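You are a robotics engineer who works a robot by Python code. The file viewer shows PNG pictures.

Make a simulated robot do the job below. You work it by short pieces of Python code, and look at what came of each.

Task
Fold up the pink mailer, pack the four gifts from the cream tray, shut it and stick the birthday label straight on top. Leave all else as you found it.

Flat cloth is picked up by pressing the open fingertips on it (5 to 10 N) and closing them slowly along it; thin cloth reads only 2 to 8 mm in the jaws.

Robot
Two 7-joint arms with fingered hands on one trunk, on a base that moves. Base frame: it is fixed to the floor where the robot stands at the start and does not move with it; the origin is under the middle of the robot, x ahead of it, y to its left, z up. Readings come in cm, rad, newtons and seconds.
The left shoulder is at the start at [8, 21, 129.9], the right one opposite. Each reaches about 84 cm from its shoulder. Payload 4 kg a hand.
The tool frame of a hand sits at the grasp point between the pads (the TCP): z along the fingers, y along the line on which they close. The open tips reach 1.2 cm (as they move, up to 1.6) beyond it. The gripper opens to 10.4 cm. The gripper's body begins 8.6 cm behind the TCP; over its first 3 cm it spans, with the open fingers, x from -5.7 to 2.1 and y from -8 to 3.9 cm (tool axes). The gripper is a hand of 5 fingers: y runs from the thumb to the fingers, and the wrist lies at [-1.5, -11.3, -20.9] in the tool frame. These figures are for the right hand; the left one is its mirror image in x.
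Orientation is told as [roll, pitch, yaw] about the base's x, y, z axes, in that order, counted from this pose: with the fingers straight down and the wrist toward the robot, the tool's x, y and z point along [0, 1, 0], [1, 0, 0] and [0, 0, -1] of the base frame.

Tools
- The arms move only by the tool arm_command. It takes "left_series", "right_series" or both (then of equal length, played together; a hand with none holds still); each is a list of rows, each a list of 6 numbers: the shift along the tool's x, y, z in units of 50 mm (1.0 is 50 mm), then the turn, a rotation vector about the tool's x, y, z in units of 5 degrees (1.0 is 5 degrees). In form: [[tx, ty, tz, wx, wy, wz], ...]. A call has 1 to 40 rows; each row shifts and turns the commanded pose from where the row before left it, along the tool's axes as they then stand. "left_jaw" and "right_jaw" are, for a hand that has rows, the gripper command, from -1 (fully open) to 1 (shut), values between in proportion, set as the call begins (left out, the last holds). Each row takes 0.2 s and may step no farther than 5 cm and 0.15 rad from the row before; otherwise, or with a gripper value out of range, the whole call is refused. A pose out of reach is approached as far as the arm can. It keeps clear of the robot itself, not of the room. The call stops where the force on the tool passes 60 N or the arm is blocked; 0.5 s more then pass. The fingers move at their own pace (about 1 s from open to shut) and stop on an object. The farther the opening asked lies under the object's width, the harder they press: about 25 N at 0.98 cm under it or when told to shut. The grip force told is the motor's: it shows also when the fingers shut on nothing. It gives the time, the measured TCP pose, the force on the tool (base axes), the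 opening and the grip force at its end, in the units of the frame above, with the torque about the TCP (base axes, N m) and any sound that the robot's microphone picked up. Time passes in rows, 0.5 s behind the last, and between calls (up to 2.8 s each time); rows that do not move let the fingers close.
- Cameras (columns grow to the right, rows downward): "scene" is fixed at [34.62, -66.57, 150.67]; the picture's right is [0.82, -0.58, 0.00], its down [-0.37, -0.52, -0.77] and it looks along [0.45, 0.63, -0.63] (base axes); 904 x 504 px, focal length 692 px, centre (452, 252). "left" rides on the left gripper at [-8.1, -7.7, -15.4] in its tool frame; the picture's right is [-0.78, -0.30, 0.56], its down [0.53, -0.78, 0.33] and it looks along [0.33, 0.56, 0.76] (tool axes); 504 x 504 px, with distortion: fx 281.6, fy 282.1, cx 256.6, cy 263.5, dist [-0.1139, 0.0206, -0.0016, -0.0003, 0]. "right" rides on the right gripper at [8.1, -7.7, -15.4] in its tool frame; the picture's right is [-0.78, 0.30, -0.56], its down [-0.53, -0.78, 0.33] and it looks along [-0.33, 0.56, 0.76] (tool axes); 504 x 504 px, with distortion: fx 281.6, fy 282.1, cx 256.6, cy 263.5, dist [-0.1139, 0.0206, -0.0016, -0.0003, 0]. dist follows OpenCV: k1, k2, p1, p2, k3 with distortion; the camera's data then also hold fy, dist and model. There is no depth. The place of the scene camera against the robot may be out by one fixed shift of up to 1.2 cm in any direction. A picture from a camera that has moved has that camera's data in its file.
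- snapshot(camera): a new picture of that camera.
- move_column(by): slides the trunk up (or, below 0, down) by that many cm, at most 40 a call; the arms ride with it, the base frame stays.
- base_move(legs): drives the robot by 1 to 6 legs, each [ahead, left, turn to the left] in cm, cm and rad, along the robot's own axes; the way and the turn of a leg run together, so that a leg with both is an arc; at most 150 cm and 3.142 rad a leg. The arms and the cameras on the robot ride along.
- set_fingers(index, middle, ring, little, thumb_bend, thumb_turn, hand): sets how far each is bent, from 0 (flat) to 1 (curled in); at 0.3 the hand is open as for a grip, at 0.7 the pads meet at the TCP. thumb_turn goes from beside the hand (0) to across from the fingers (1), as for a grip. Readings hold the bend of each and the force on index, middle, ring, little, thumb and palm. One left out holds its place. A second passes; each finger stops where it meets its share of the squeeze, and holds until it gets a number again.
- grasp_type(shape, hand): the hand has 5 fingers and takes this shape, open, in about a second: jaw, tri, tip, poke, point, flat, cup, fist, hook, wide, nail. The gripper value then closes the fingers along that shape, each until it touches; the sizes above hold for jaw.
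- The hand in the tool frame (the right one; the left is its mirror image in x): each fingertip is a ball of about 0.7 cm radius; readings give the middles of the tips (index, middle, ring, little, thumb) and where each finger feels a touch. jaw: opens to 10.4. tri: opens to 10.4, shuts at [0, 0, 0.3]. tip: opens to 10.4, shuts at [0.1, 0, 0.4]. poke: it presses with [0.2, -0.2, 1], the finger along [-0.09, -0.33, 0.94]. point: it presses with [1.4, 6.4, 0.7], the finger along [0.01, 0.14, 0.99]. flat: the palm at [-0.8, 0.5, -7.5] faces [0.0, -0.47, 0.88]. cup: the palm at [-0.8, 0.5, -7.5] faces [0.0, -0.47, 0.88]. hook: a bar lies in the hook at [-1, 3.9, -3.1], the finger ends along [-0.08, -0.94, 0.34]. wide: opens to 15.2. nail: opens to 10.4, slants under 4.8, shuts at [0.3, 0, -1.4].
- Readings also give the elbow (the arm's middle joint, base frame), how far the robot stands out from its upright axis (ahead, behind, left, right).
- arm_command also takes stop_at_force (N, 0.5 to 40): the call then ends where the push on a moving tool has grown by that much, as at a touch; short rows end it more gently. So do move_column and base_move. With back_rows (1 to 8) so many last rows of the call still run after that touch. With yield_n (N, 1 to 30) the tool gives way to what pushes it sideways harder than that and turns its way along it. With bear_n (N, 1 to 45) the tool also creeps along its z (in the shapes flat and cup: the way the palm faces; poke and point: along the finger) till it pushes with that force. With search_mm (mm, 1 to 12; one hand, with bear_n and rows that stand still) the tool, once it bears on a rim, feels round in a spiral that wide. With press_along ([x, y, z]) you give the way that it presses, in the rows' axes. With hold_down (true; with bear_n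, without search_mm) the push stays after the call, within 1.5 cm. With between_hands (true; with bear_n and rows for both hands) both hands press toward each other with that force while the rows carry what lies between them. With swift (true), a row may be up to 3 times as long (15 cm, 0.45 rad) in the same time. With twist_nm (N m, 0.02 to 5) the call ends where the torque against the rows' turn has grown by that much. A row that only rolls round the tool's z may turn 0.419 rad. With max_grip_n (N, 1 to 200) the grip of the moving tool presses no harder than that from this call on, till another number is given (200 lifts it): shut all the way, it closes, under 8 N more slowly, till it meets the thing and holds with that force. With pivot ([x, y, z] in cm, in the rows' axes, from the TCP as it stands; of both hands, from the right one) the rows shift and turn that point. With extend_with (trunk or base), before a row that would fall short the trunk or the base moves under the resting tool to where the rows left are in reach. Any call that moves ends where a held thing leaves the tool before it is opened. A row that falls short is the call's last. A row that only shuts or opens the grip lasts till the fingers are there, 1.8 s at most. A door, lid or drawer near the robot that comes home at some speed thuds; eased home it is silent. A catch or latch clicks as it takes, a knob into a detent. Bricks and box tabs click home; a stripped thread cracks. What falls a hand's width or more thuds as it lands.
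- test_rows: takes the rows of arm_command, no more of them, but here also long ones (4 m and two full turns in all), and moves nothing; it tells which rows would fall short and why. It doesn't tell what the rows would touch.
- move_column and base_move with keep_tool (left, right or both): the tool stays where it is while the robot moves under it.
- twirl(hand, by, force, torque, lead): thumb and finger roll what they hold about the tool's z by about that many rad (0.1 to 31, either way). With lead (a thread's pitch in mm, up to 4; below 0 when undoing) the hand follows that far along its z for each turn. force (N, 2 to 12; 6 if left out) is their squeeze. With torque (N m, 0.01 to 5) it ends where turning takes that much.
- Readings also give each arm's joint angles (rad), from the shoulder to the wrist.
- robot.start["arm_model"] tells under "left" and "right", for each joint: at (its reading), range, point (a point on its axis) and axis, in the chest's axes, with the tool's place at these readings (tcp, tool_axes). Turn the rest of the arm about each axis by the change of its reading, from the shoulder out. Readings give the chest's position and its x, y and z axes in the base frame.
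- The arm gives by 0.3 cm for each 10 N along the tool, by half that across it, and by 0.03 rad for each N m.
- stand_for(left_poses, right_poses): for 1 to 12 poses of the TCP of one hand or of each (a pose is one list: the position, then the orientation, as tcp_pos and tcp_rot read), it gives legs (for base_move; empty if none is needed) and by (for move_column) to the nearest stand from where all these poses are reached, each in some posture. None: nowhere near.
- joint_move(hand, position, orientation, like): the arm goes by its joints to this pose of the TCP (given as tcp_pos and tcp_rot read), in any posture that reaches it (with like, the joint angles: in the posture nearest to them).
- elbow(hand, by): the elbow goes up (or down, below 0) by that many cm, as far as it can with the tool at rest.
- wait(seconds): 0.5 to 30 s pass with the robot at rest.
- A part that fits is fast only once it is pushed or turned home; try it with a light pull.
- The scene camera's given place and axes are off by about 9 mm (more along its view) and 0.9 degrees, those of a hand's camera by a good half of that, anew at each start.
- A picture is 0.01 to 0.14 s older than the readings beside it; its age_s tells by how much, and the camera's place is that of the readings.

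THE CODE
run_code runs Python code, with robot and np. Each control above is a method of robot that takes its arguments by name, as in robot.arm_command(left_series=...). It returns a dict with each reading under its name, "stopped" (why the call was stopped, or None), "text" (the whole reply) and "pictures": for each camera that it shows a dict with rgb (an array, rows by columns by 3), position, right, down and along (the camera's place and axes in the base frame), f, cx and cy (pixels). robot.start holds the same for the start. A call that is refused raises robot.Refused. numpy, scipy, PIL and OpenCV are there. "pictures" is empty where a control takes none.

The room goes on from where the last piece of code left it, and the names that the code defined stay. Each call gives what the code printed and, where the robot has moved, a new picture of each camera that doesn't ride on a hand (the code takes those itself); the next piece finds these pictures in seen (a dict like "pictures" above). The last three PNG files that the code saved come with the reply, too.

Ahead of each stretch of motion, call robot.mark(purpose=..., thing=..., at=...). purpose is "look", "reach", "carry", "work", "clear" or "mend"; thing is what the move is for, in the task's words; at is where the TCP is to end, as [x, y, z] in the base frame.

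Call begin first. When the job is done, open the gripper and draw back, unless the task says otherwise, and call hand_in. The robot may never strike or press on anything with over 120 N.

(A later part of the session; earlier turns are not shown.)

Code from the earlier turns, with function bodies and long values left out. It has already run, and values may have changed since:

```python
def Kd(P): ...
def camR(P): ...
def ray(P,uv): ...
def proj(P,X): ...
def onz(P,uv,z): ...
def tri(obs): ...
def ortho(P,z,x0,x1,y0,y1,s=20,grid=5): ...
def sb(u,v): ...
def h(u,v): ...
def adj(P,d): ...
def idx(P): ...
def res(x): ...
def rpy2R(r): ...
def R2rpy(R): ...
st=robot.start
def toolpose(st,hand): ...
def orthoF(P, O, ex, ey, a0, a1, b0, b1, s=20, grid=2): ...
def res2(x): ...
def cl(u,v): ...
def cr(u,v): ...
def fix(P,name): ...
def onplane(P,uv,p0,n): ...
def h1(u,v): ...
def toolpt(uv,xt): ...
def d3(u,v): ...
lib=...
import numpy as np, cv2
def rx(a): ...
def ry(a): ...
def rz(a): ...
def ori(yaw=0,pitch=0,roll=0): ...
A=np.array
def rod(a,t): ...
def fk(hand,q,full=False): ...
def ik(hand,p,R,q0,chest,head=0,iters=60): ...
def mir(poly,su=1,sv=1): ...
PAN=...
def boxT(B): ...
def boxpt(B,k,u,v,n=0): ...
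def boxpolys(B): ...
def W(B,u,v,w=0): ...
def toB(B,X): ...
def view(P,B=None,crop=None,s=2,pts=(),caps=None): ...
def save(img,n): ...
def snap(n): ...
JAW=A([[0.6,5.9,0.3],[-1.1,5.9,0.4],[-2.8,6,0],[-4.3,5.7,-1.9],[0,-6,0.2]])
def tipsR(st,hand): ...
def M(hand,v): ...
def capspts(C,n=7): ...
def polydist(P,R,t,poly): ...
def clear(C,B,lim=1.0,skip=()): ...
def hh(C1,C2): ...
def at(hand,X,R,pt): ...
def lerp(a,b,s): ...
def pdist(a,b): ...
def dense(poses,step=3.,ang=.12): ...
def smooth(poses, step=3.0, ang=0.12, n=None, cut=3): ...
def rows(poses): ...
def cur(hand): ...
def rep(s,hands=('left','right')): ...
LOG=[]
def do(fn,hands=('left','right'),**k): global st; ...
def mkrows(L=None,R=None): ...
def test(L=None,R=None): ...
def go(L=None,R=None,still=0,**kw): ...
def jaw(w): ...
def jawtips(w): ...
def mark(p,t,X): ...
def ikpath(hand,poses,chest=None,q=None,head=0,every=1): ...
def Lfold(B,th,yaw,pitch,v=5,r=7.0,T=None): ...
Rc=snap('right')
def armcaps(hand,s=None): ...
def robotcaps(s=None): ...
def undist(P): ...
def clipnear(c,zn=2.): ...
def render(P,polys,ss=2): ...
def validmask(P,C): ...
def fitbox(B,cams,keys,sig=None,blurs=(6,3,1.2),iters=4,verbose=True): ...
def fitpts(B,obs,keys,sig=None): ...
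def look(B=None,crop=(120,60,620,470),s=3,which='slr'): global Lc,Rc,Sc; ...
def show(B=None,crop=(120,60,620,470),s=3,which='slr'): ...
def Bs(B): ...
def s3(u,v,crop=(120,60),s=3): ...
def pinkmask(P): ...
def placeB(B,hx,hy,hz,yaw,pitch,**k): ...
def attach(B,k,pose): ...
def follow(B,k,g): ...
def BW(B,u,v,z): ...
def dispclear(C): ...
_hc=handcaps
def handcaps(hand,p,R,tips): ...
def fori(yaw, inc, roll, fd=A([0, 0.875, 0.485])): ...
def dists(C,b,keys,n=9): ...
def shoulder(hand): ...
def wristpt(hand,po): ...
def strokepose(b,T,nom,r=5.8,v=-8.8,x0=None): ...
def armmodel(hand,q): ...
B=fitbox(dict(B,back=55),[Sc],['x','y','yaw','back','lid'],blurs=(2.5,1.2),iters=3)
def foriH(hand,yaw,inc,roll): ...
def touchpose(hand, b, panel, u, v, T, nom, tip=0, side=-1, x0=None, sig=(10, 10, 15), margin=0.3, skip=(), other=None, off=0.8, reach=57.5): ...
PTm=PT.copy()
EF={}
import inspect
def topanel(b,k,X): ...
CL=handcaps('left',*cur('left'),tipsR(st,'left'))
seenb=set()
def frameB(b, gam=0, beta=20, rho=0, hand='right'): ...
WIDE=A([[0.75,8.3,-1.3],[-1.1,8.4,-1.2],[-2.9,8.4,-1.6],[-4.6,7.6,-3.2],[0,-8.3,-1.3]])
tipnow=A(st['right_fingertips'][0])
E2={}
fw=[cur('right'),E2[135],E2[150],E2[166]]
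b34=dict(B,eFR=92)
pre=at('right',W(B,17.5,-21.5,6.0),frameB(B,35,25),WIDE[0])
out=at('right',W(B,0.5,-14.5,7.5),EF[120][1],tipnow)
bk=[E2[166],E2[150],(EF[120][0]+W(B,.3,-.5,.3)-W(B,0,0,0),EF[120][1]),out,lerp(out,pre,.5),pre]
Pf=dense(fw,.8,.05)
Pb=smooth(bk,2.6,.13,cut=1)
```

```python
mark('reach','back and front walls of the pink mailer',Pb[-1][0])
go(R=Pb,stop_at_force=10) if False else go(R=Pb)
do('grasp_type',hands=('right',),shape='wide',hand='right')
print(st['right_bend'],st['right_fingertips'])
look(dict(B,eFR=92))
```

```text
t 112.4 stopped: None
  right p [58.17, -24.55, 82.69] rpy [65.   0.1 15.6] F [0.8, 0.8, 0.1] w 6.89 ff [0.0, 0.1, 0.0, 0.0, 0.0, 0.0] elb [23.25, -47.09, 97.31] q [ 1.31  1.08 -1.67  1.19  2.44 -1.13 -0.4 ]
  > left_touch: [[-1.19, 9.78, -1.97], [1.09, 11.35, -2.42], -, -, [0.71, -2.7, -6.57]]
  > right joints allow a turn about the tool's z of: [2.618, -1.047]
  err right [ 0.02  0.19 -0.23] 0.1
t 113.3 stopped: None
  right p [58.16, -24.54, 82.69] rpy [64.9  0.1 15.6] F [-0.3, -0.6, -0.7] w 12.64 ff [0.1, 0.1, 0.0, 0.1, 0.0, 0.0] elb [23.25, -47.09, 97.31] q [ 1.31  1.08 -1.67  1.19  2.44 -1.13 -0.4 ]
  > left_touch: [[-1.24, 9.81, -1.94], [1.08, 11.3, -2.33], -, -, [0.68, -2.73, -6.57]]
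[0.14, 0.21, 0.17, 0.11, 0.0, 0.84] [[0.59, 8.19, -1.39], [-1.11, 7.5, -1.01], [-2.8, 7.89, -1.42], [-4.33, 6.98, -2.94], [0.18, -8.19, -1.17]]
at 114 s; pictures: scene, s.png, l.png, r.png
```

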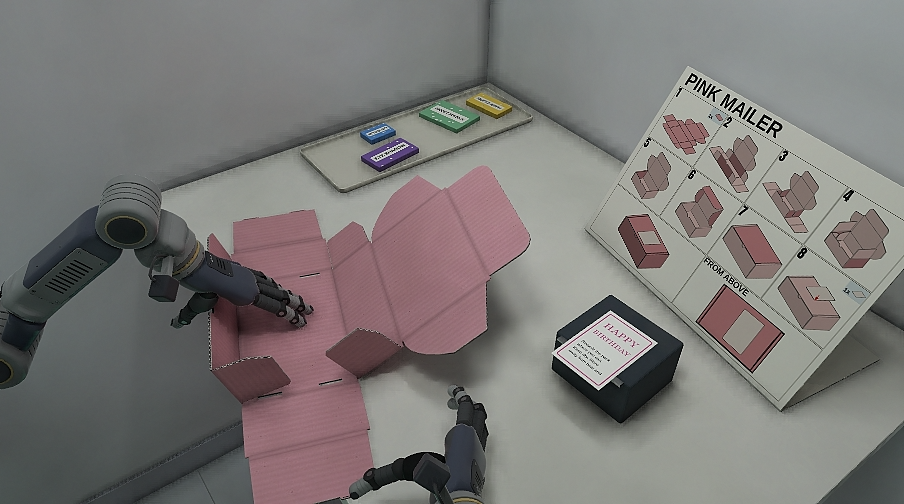

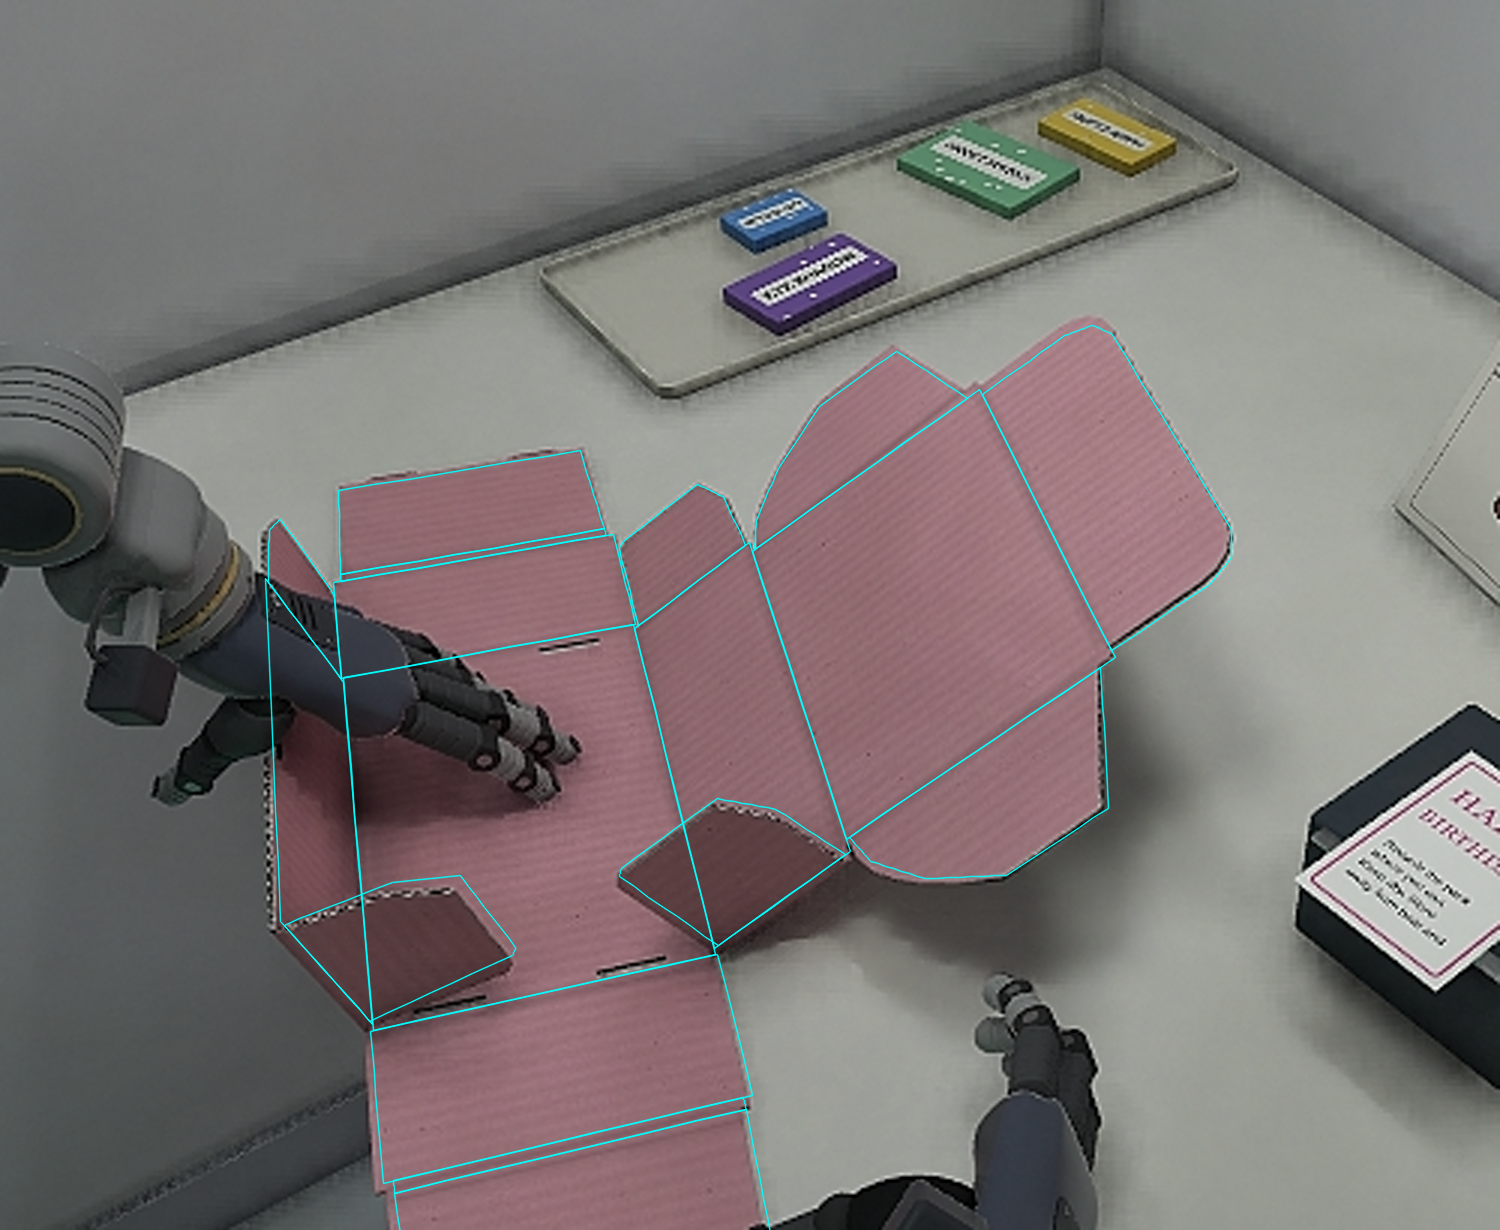

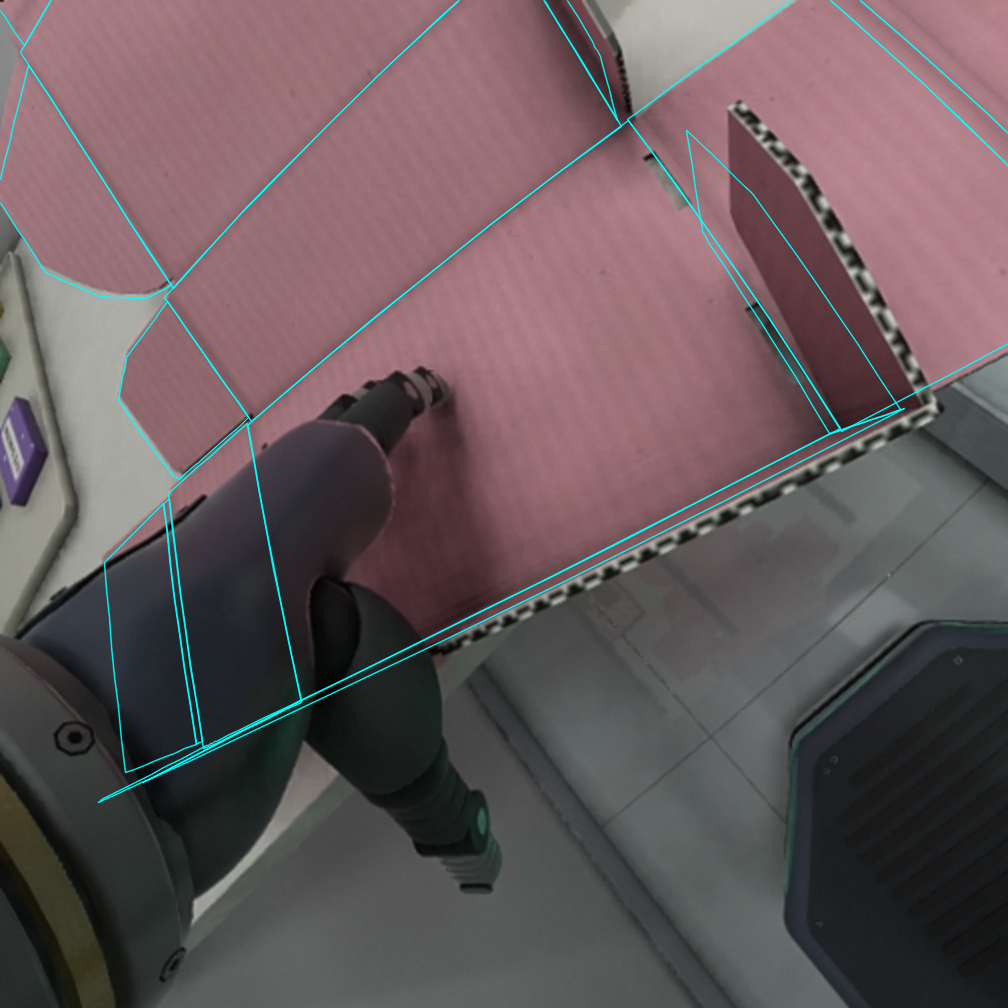

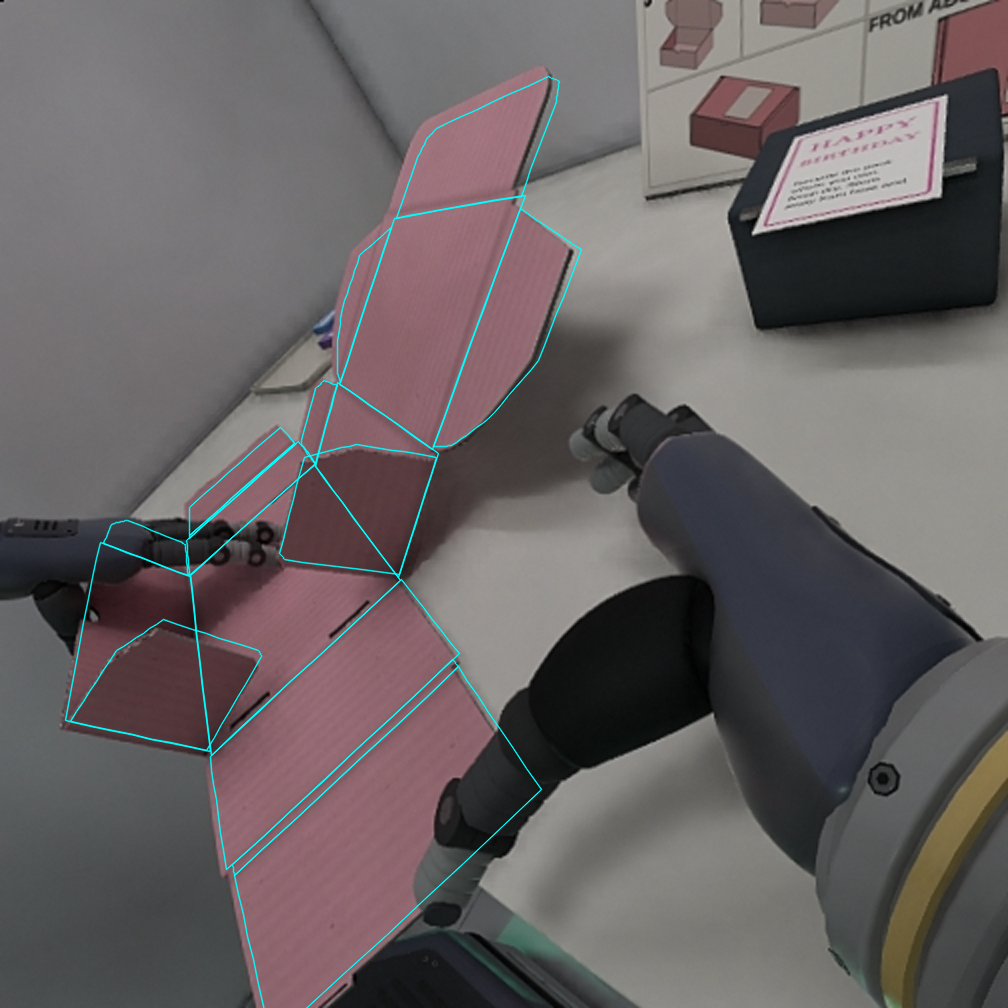

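```python
def fresh():
    global st
    s=robot.snapshot(camera='scene'); 
    if 'right_tcp_pos' in s: st=s
    return s
s=fresh(); print([k for k in s][:8]); print(st['right_bend'],st['right_fingertips'],st['right_gripper_width'])
look(None,which='')
p,R=cur('right'); TT=[p+R@A(t) for t in st['right_fingertips']]
C=handcaps('right',p,R,tipsR(st,'right'))
save(view(Sc,None,(330,370,520,504),8,pts=TT,caps=[c for c in C if c[0][:3] in('idx','thu')]),'s.png')
save(view(Rc,None,(180,170,400,480),4,pts=TT,caps=[c for c in C if c[0][:3] in('idx','thu')]),'r.png')
```

```text
['stopped', 'text', 'taken', 'pictures']
[0.14, 0.21, 0.17, 0.11, 0.0, 0.84] [[0.59, 8.19, -1.39], [-1.11, 7.5, -1.01], [-2.8, 7.89, -1.42], [-4.33, 6.98, -2.94], [0.18, -8.19, -1.17]] 12.64
at 114 s; pictures: s.png, r.png
```

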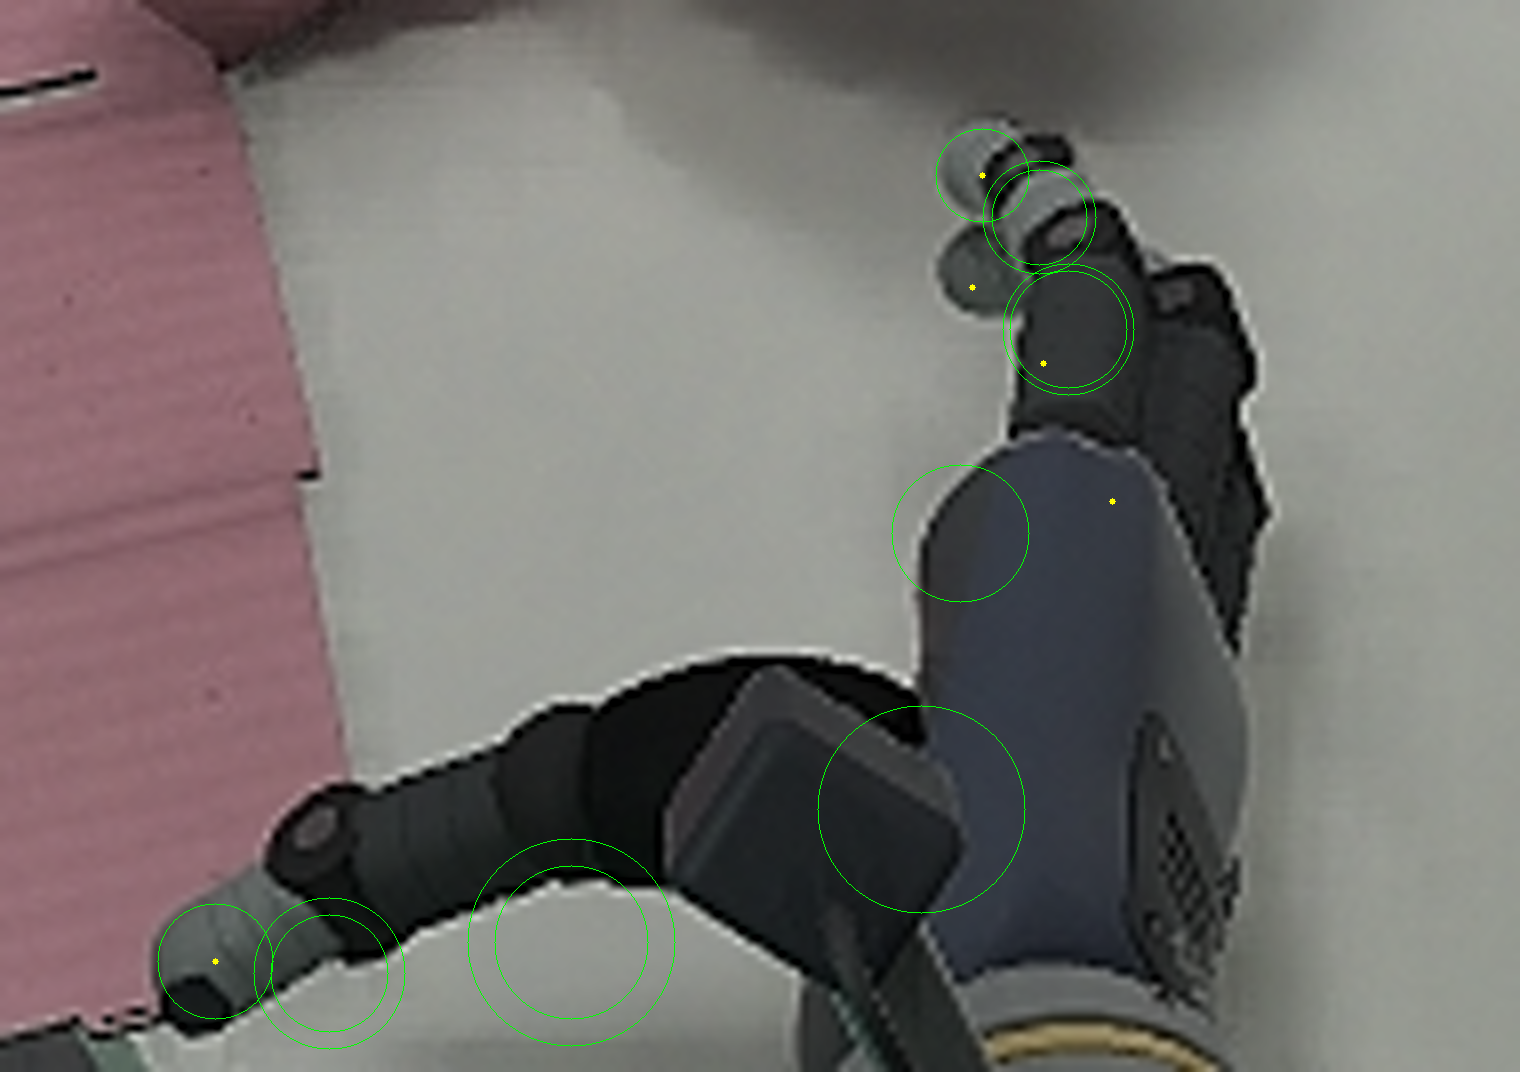

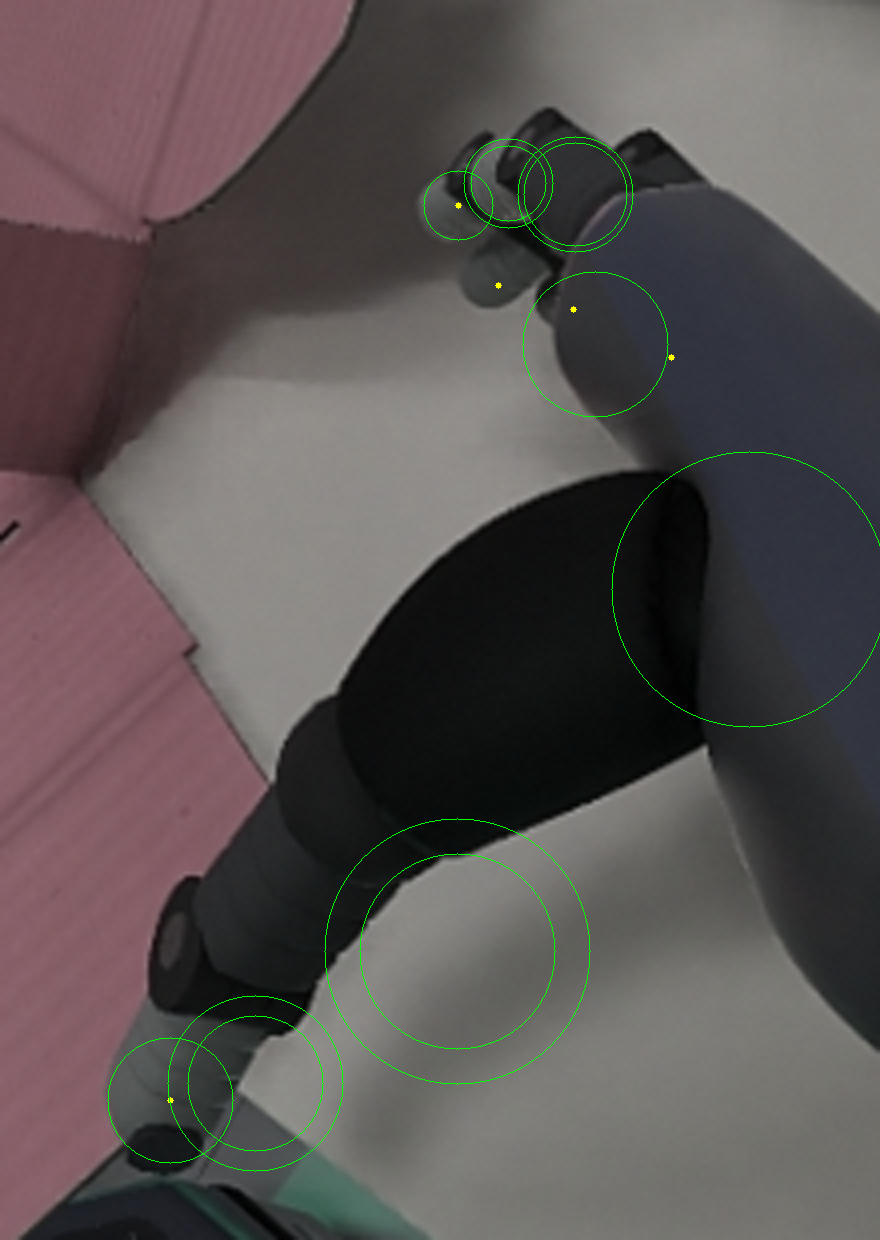

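```python
def cs(u,v,x0,y0,s): return A([(u+.5)/s-.5+x0,(v+.5)/s-.5+y0])
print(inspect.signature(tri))
p,R=cur('right')
for nm,a,b in (('thIP',(335,870),(232,965)),('thIPcap',(315,830),(175,950)),('thMCP',(560,792),(360,795)),('thbase',(760,770),(560,650)),('thtip',(215,955),(175,1095)),('iPIPcap',(1065,232),(535,130)),('iDIPcap',(1000,160),(465,165)),('itip',(985,170),(455,205)),('mPIPcap',(1178,292),(632,150))):
    r_=tri([Sc,Rc],[cs(*a,330,370,8),cs(*b,180,170,4)]) if len(inspect.signature(tri).parameters)==2 else tri([(Sc,cs(*a,330,370,8)),(Rc,cs(*b,180,170,4))])
    X=r_[0] if isinstance(r_,tuple) else r_
    print(nm,np.round((X-p)@R,2),r_[1] if isinstance(r_,tuple) else '')
```

```text
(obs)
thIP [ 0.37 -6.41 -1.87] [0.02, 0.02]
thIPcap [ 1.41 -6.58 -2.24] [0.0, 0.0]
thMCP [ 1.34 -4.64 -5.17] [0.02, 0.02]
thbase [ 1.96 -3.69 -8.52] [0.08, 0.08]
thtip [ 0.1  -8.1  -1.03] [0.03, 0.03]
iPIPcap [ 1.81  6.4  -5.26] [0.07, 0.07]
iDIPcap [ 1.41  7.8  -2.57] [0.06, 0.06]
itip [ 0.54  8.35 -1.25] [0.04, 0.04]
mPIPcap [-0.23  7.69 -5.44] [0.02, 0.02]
at 114 s; pictures: none, as the robot has not moved
```

```python
print(shoulder('left'),shoulder('right'))
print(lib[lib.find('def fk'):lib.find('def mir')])
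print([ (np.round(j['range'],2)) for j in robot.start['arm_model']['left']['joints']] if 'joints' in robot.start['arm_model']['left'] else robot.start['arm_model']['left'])
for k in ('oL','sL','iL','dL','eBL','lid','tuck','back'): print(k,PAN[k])
```

```text
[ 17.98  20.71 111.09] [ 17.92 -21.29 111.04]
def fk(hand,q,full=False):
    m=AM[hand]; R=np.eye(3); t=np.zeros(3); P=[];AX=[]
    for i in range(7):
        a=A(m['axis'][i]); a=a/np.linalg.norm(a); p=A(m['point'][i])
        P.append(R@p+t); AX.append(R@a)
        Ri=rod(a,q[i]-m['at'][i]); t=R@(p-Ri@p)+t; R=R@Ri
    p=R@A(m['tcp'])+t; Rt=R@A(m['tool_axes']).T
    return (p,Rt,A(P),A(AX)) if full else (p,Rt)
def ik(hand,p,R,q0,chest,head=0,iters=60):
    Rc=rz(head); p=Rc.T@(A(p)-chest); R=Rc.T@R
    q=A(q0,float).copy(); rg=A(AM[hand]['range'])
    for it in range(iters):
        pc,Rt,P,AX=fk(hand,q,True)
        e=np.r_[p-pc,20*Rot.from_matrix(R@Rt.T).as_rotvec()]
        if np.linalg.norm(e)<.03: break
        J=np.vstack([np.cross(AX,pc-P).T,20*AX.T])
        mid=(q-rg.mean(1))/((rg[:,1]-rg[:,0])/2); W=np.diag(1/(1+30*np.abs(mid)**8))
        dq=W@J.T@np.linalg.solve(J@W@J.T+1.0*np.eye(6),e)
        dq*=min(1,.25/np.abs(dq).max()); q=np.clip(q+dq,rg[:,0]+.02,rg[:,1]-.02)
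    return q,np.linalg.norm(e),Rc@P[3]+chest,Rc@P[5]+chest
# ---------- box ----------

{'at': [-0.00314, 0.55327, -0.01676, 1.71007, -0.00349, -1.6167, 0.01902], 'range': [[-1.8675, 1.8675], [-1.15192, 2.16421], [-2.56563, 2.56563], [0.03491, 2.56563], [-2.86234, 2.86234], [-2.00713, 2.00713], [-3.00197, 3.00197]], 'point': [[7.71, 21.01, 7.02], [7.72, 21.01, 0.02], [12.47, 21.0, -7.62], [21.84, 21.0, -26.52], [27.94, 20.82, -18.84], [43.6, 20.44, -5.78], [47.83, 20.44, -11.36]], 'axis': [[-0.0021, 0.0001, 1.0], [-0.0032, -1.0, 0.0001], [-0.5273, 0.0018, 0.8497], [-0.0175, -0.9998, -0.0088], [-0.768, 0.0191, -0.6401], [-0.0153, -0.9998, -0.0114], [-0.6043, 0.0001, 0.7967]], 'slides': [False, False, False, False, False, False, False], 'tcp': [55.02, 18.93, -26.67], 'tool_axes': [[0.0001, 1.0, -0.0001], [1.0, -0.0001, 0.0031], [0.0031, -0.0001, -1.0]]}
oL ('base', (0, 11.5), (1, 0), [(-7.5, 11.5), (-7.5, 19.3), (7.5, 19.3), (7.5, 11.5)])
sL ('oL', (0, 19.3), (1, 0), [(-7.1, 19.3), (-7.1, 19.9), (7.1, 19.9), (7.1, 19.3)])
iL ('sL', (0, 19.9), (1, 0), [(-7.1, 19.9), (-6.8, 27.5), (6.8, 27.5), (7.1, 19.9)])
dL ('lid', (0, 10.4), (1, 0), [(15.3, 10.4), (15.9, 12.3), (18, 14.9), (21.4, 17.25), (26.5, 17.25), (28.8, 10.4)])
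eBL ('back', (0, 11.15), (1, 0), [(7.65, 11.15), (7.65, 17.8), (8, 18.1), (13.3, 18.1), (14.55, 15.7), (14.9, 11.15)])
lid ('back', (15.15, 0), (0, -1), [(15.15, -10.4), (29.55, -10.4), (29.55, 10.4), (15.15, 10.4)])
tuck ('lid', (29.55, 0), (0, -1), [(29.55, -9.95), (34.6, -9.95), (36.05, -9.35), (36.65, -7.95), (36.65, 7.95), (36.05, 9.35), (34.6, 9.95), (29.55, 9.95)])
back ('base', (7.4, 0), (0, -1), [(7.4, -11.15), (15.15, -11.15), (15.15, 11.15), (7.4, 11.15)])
at 114 s; pictures: none, as the robot has not moved
```

```python
# better thumb model
def handcaps(hand,p,R,tips):
    C=_hc(hand,p,R,tips); t=A(tips[4],float); m=M(hand,[1,1,1])
    if t[0]>2.8:
        a=A([2.0,-3.2,-10.3]); k1=a+(t-a)*.47+[.7,0,0]; k2=a+(t-a)*.8+[.5,0,0]
    elif t[1]<-7.3 and t[0]>-1:
        a=A([1.9,-3.6,-8.6]); k1=A([1.3,-4.6,-5.2]); k2=t+[.25,1.7,-.8]
    elif t[1]<-6.1:
        a=A([1.2,-3.0,-8.6]); k1=a+(t-a)*.42; k2=a+(t-a)*.78
    else: return C
    return [c for c in C if not c[0].startswith('thumb')]+[(n,p+R@(x*m),p+R@(y*m),r) for n,x,y,r in(('thumb1',a,k1,1.5),('thumb2',k1,k2,1.0),('thumb3',k2,t,.78))]
Bt=dict(B,x=53.8,y=-7,yaw=3,front=90,back=90,eFR=90,eBR=92,lid=0)
LFt=A([[1.17,9.68,-2.38],[-1.08,10.64,-2.04],[-3.29,9.83,-2.4],[-5.41,7.45,-3.38],[-1.9,-6.84,-.48]])
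def frameL(b,head,inc,roll=0,hand='left'):
    # tool z by heading (rel. to box) and inclination; roll 0 = tool y up/forward
    return rz(b['yaw']+head)@ry(inc)@A([[0,0,1],[1,0,0],[0,1,0]],float)@rz(roll)
print(np.round(frameL(dict(yaw=0),0,90),2),np.round(ori(0,0,0),2))
keyL=[]
for a,nom in ((0,(-45,35,0)),(45,(-60,35,0)),(90,(-75,40,0)),(130,(-85,45,0)),(165,(-92,50,0))):
    b=dict(Bt,eFL=a); keyL.append(('F%d'%a,at('left',boxpt(b,'eFL',-12.5,16.4,-.8),fori(b['yaw']+nom[0],nom[1],nom[2]),LFt[1])))
for a,nom in ((0,(-75,15,0)),(90,(-65,25,0)),(165,(-60,35,0))):
    b=dict(Bt,eBL=a); keyL.append(('B%d'%a,at('left',boxpt(b,'eBL',12,16.8,-.8),fori(b['yaw']+nom[0],nom[1],nom[2]),LFt[1])))
for al,ps,hd_,inc in ((0,0,-35,0),(45,0,-55,15),(90,0,-75,35),(90,90,-85,65),(90,180,-90,90)):
    b=dict(Bt,oL=al,sL=ps/2,iL=ps/2); keyL.append(('R%d'%(al+ps),at('left',boxpt(b,'iL',-4 if al==0 else 0,25.5,-.8),frameL(b,hd_,inc),JAW[1])))
for ch in ([10.3,0,111],[0.3,0,111],[0.3,0,120]):
    print(ch); q=A([-0.1,0.5,0,1.7,0,-1.5,0])
    for n,po in keyL:
        q,e,el,wr=ik('left',*po,q,A(ch,float),0,200); print('  ',n,round(e,2),np.round(q,2),np.round(el),np.round(wr))
```

```text
[[ 0.  1.  0.]
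 [ 1.  0.  0.]
 [ 0.  0. -1.]] [[ 0.  1.  0.]
 [ 1.  0.  0.]
 [ 0.  0. -1.]]
[10.3, 0, 111]
   F0 0.03 [ 0.1  -0.2   0.03  2.54  0.43 -1.94 -0.61] [10. 20. 82.] [ 30.  23. 104.]
   F45 0.03 [ 1.14  0.21 -1.01  2.27  0.73 -1.99 -0.67] [19. 27. 81.] [ 38.  25. 104.]
   F90 0.0 [ 0.8   0.55 -0.92  2.03  0.94 -1.94 -0.61] [27. 33. 85.] [ 46.  22. 106.]
   F130 0.01 [ 0.61  0.72 -0.95  1.92  1.   -1.94 -0.58] [33. 33. 88.] [ 49.  17. 107.]
   F165 0.0 [ 0.51  0.84 -1.03  1.9   1.07 -1.95 -0.51] [36. 33. 90.] [ 48.  13. 109.]
   B0 0.0 [ 0.53  0.44 -0.21  1.5   1.02 -1.79 -1.27] [27. 27. 83.] [54. 35. 96.]
   B90 0.03 [ 0.48  0.19 -0.33  2.01  0.75 -1.81 -0.9 ] [21. 23. 81.] [ 44.  26. 100.]
   B165 0.01 [ 0.24  0.42 -0.49  1.91  0.57 -1.81 -0.47] [28. 24. 83.] [ 48.  16. 104.]
   R0 0.01 [ 0.59 -0.13  0.02  0.84  2.28 -1.82 -2.47] [13. 18. 82.] [31. 30. 60.]
   R45 0.02 [ 0.39 -0.13  0.2   1.46  1.98 -1.59 -1.82] [13. 18. 82.] [38. 35. 76.]
   R90 0.02 [ 0.23  0.08  0.15  1.74  1.61 -1.63 -1.32] [19. 21. 81.] [45. 31. 90.]
   R180 0.03 [ 0.13  0.33 -0.09  1.78  1.13 -1.73 -1.04] [26. 22. 82.] [50. 23. 99.]
   R270 0.0 [ 0.31  0.48 -0.42  1.72  0.89 -1.89 -1.02] [29. 26. 84.] [ 53.  20. 102.]
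[0.3, 0, 111]
   F0 0.01 [ 0.13  0.17 -0.06  2.21  0.42 -1.95 -0.55] [11. 22. 81.] [ 30.  23. 104.]
   F45 0.03 [ 0.21  0.4  -0.08  1.92  0.57 -1.99 -0.8 ] [18. 23. 83.] [ 38.  25. 104.]
   F90 0.02 [ 0.25  0.64 -0.31  1.63  0.68 -1.99 -0.88] [24. 26. 86.] [ 46.  22. 106.]
   F130 0.02 [ 0.21  0.78 -0.46  1.51  0.74 -1.99 -0.89] [27. 26. 88.] [ 49.  17. 107.]
   F165 0.02 [ 0.23  0.88 -0.66  1.5   0.85 -1.99 -0.83] [29. 27. 91.] [ 48.  13. 109.]
   B0 0.02 [ 0.14  0.75  0.31  1.05  0.7  -1.77 -1.47] [27. 23. 88.] [53. 35. 96.]
   B90 0.0 [-0.04  0.47  0.23  1.63  0.59 -1.8  -1.03] [20. 20. 83.] [ 44.  26. 100.]
   B165 0.0 [-0.21  0.64  0.13  1.5   0.35 -1.78 -0.76] [24. 17. 86.] [ 48.  16. 104.]
   R0 0.01 [ 0.12  0.16  0.4   0.57  2.3  -1.73 -2.54] [11. 21. 81.] [31. 30. 60.]
   R45 0.0 [ 0.27  0.17  0.21  1.18  1.95 -1.48 -1.85] [11. 21. 81.] [38. 35. 76.]
   R90 0.03 [ 0.28  0.38 -0.    1.38  1.6  -1.52 -1.38] [17. 24. 82.] [45. 31. 90.]
   R180 0.01 [ 0.22  0.63 -0.27  1.36  1.22 -1.59 -1.12] [24. 25. 86.] [50. 23. 99.]
   R270 0.0 [ 0.3   0.78 -0.53  1.28  1.02 -1.71 -1.1 ] [27. 28. 89.] [ 53.  20. 102.]
[0.3, 0, 120]
   F0 0.01 [ 0.04 -0.08  0.03  2.07  0.38 -1.59 -0.72] [ 4. 21. 90.] [ 30.  23. 104.]
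   F45 0.0 [ 0.06  0.2   0.08  1.79  0.48 -1.73 -1.  ] [12. 21. 90.] [ 38.  25. 104.]
   F90 0.03 [ 0.03  0.45 -0.01  1.54  0.45 -1.82 -1.13] [19. 21. 92.] [ 46.  22. 106.]
   F130 0.01 [-0.01  0.56 -0.13  1.43  0.44 -1.86 -1.16] [22. 21. 94.] [ 49.  17. 107.]
   F165 0.0 [-0.03  0.6  -0.26  1.43  0.44 -1.91 -1.14] [23. 21. 94.] [ 48.  13. 109.]
   B0 0.0 [ 0.12  0.71  0.41  0.82  0.62 -1.6  -1.69] [26. 22. 96.] [54. 35. 96.]
   B90 0.0 [-0.18  0.36  0.41  1.47  0.54 -1.59 -1.23] [17. 19. 91.] [ 44.  26. 100.]
   B165 0.0 [-0.34  0.51  0.31  1.39  0.28 -1.55 -0.92] [20. 16. 93.] [ 48.  16. 104.]
   R0 6.67 [ 0.46  0.43  0.4   0.05  1.88 -1.89 -2.89] [18. 25. 92.] [32. 33. 66.]
   R45 0.0 [ 0.19  0.29  0.42  0.74  1.83 -1.66 -2.14] [15. 22. 91.] [38. 35. 76.]
   R90 0.0 [ 0.12  0.36  0.24  1.12  1.52 -1.59 -1.67] [17. 22. 91.] [45. 31. 90.]
   R180 0.02 [ 0.03  0.51  0.03  1.2   1.06 -1.56 -1.4 ] [21. 21. 93.] [50. 23. 99.]
   R270 0.0 [ 0.09  0.62 -0.18  1.14  0.75 -1.64 -1.36] [24. 23. 94.] [ 53.  20. 102.]
at 114 s; pictures: none, as the robot has not moved
```

```python
mark('reach','back and front walls of the pink mailer',cur('right')[0])
do('base_move',legs=[[-9,0,0]],keep_tool='both')
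print(st['robot x, y, heading'],st['chest position'])
do('set_fingers',hands=('right',),index=.02,middle=.05,ring=.02,little=.0,hand='right')
print(st['right_bend'],st['right_fingertips'])
B.update(eFR=86,front=73)
look(B)
```

```text
t 116.9 stopped: stopped in leg 1: the held thing left the tool; the commanded pose is now the measured one
  left p [49.03, 5.57, 78.94] rpy [  0.4  10.3 -13.1] F [-0.5, -0.2, 3.0] w 15.07 ff [0.0, 2.9, 0.1, 0.0, 0.1, 0.0] elb [20.53, 17.75, 82.93] q [-0.29  0.42 -0.09  1.76 -0.04 -1.71  0.14]
  right p [58.21, -24.44, 82.58] rpy [64.9  0.1 15.6] F [1.0, -0.2, -0.5] w 15.17 ff [0.1, 0.1, 0.0, 0.1, 0.0, 0.0] elb [23.2, -44.5, 97.58] q [ 0.98  1.11 -1.52  0.82  2.49 -1.21 -0.45]
  > left_touch: [-, [1.14, 10.64, -1.27], -, -, -]
  > stopped in leg 1: the held thing left the tool; the commanded pose is now the measured one
[2.35, 0.23, -0.002] [2.6, -0.06, 111.18]
t 118.9 stopped: None
  right p [58.23, -24.5, 82.85] rpy [64.9  0.1 15.6] F [0.0, -0.1, 0.4] w 16.34 ff [0.0, 0.1, 0.0, 0.0, 0.0, 0.0] elb [23.2, -44.58, 97.75] q [ 0.99  1.11 -1.52  0.83  2.49 -1.21 -0.45]
  > left_mean force: [-0.11, -0.01, 2.08]
  > left_touch: [-, [0.9, 10.69, -1.43], -, -, -]
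  > right_mean force: [0.09, 0.17, -0.1]
[0.02, 0.06, 0.02, 0.0, 0.0, 1.0] [[1.1, 9.35, -2.21], [-1.12, 9.92, -1.26], [-3.25, 9.59, -2.19], [-5.4, 7.77, -3.89], [0.08, -8.41, -1.51]]
at 119 s; pictures: scene, s.png, l.png, r.png
```

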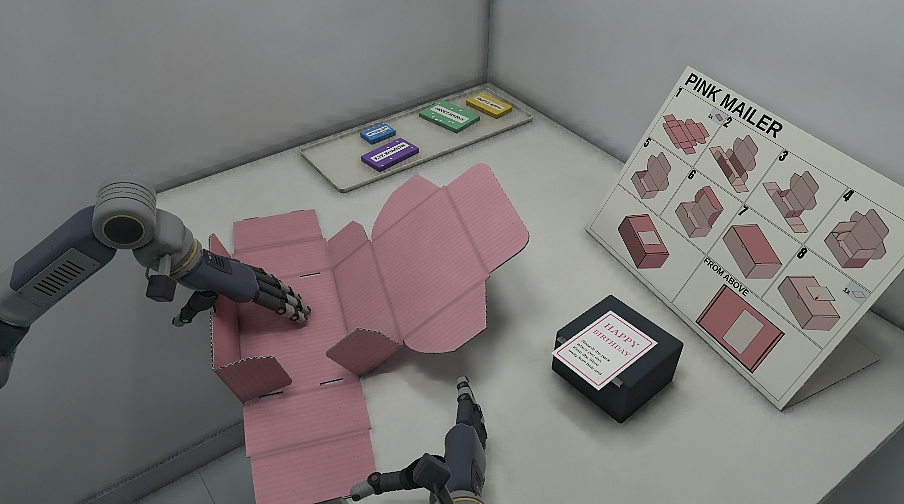

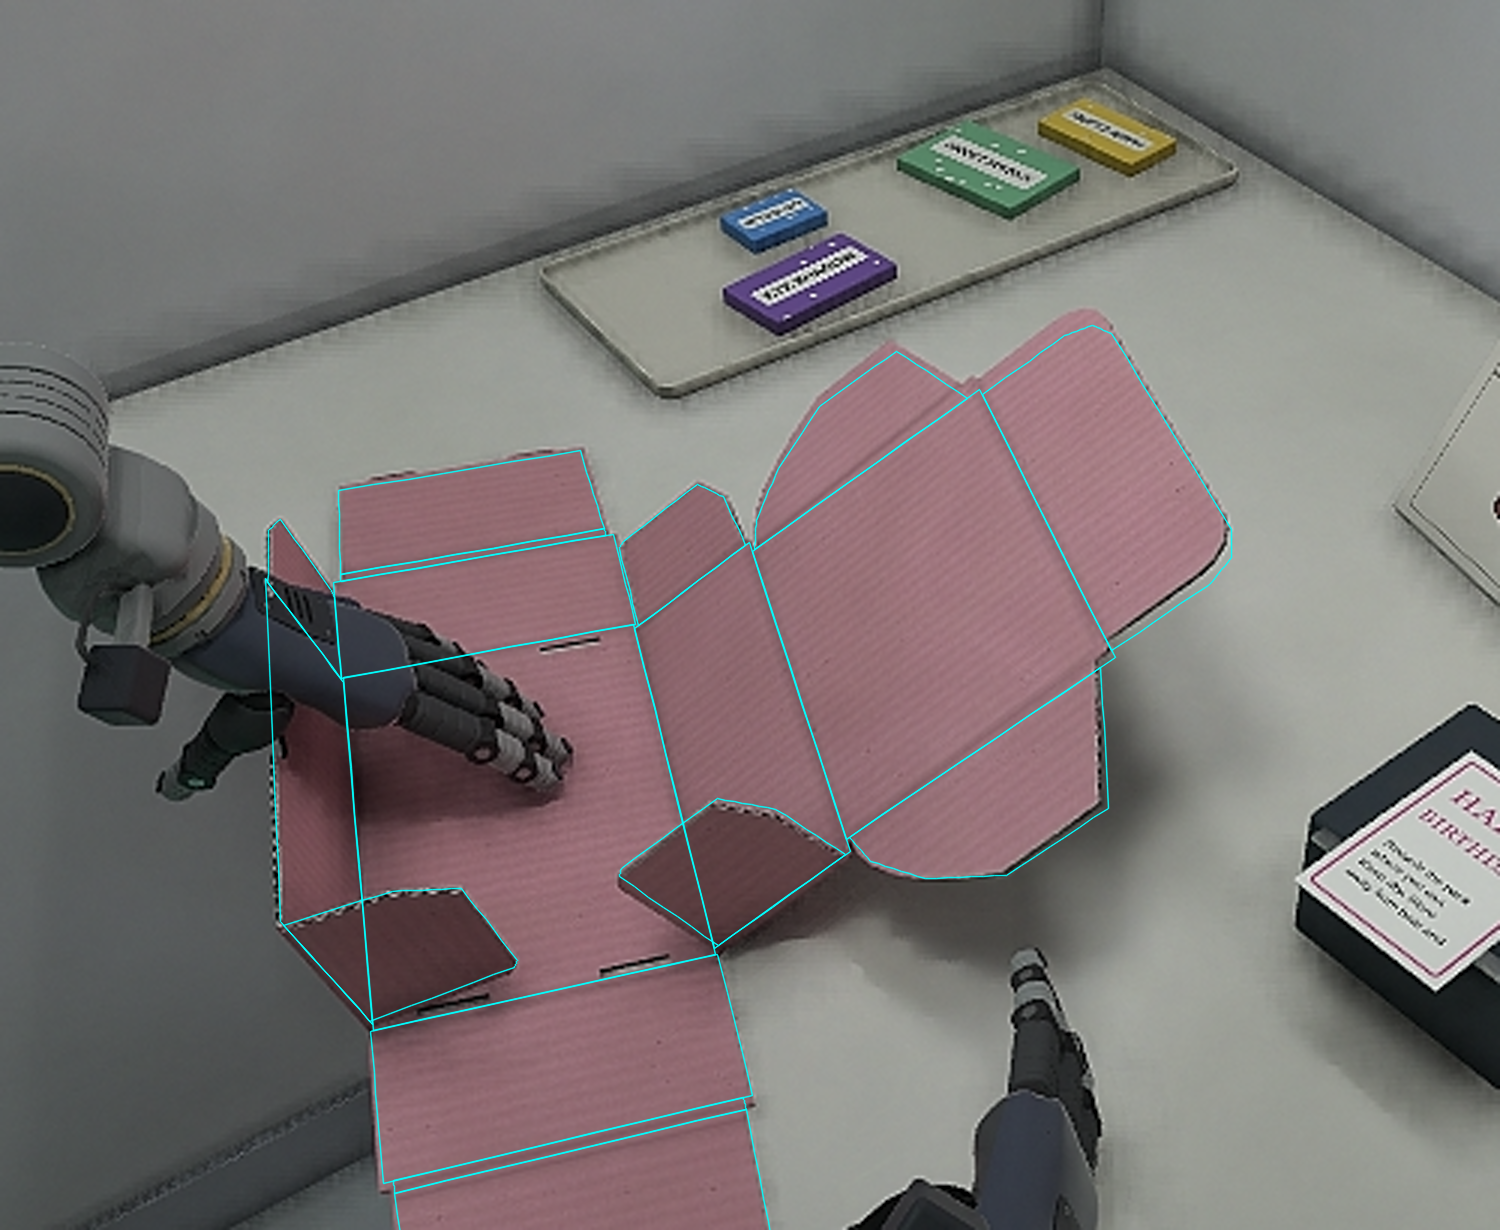

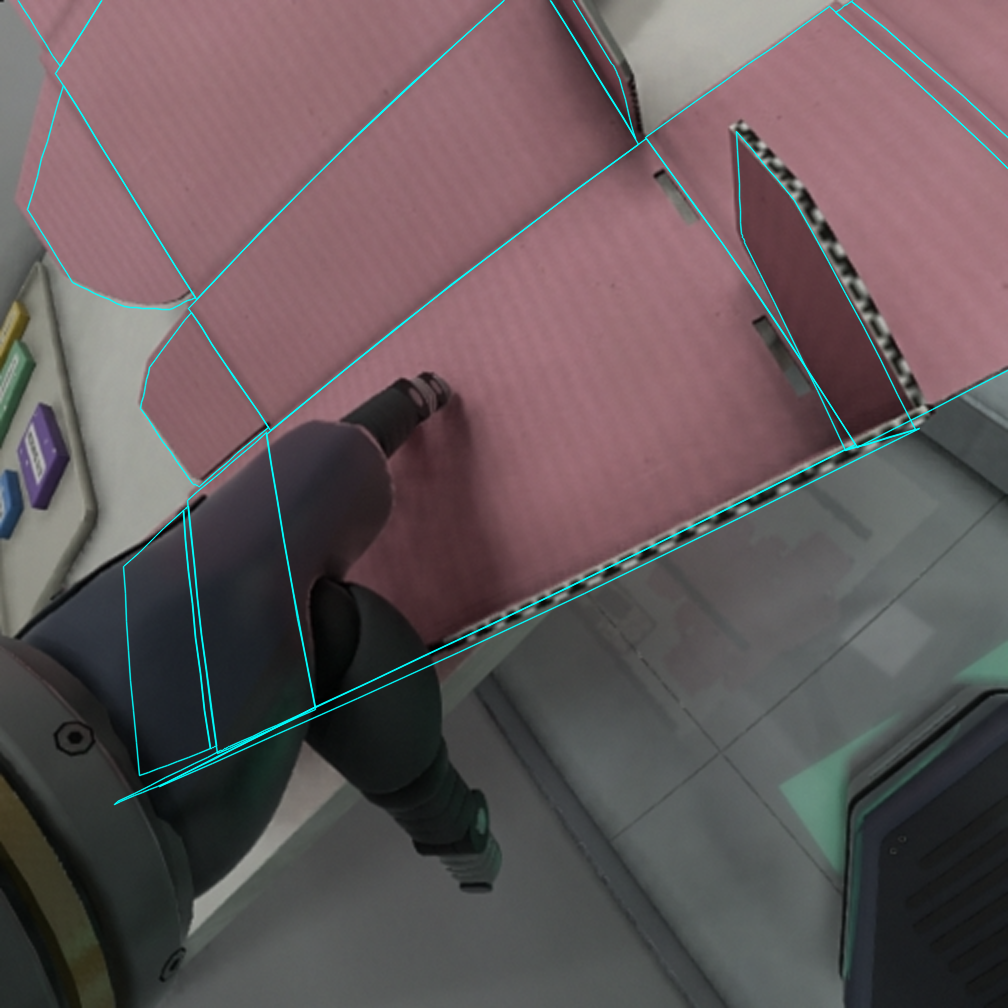

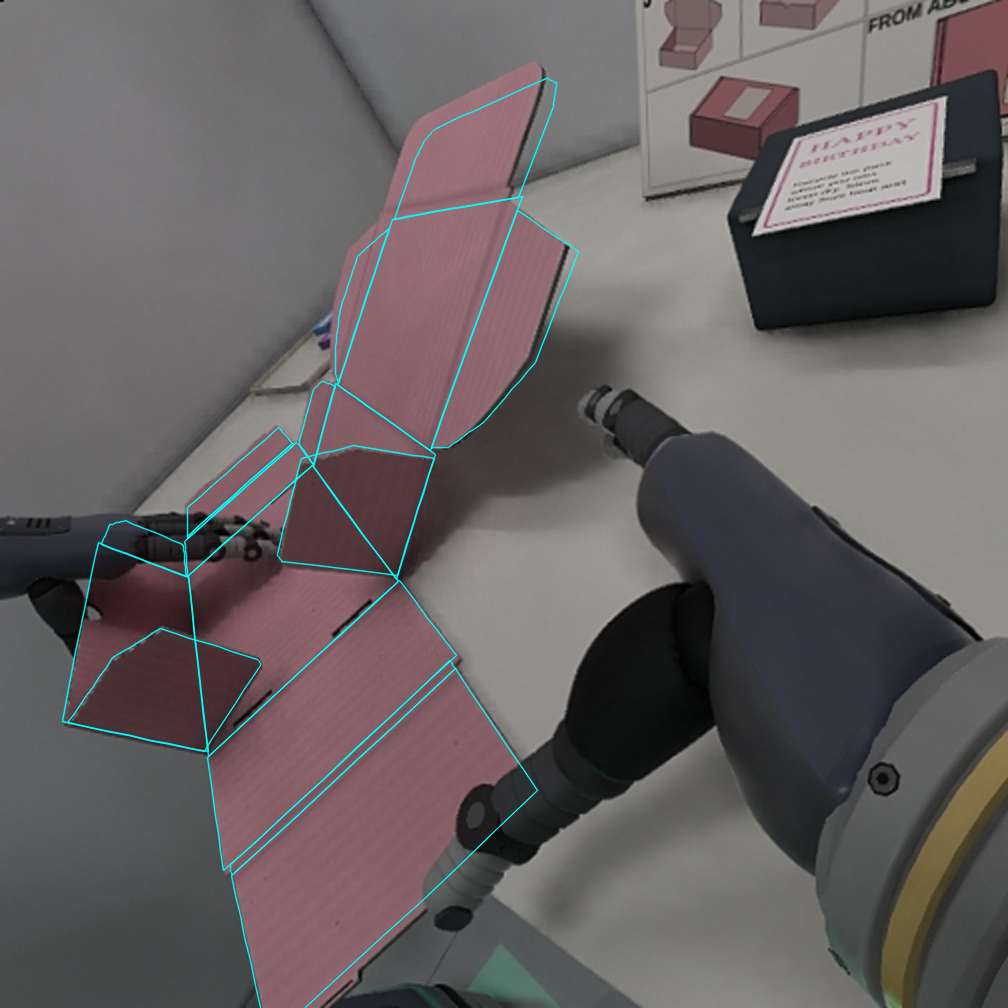

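```python
p,R=cur('right'); TT=[p+R@A(t) for t in st['right_fingertips']]
save(view(Sc,None,(330,370,520,504),8,pts=TT),'s.png')
save(view(Rc,None,(180,170,400,480),4,pts=TT),'r.png')
```

```text
at 119 s; pictures: s.png, r.png
```

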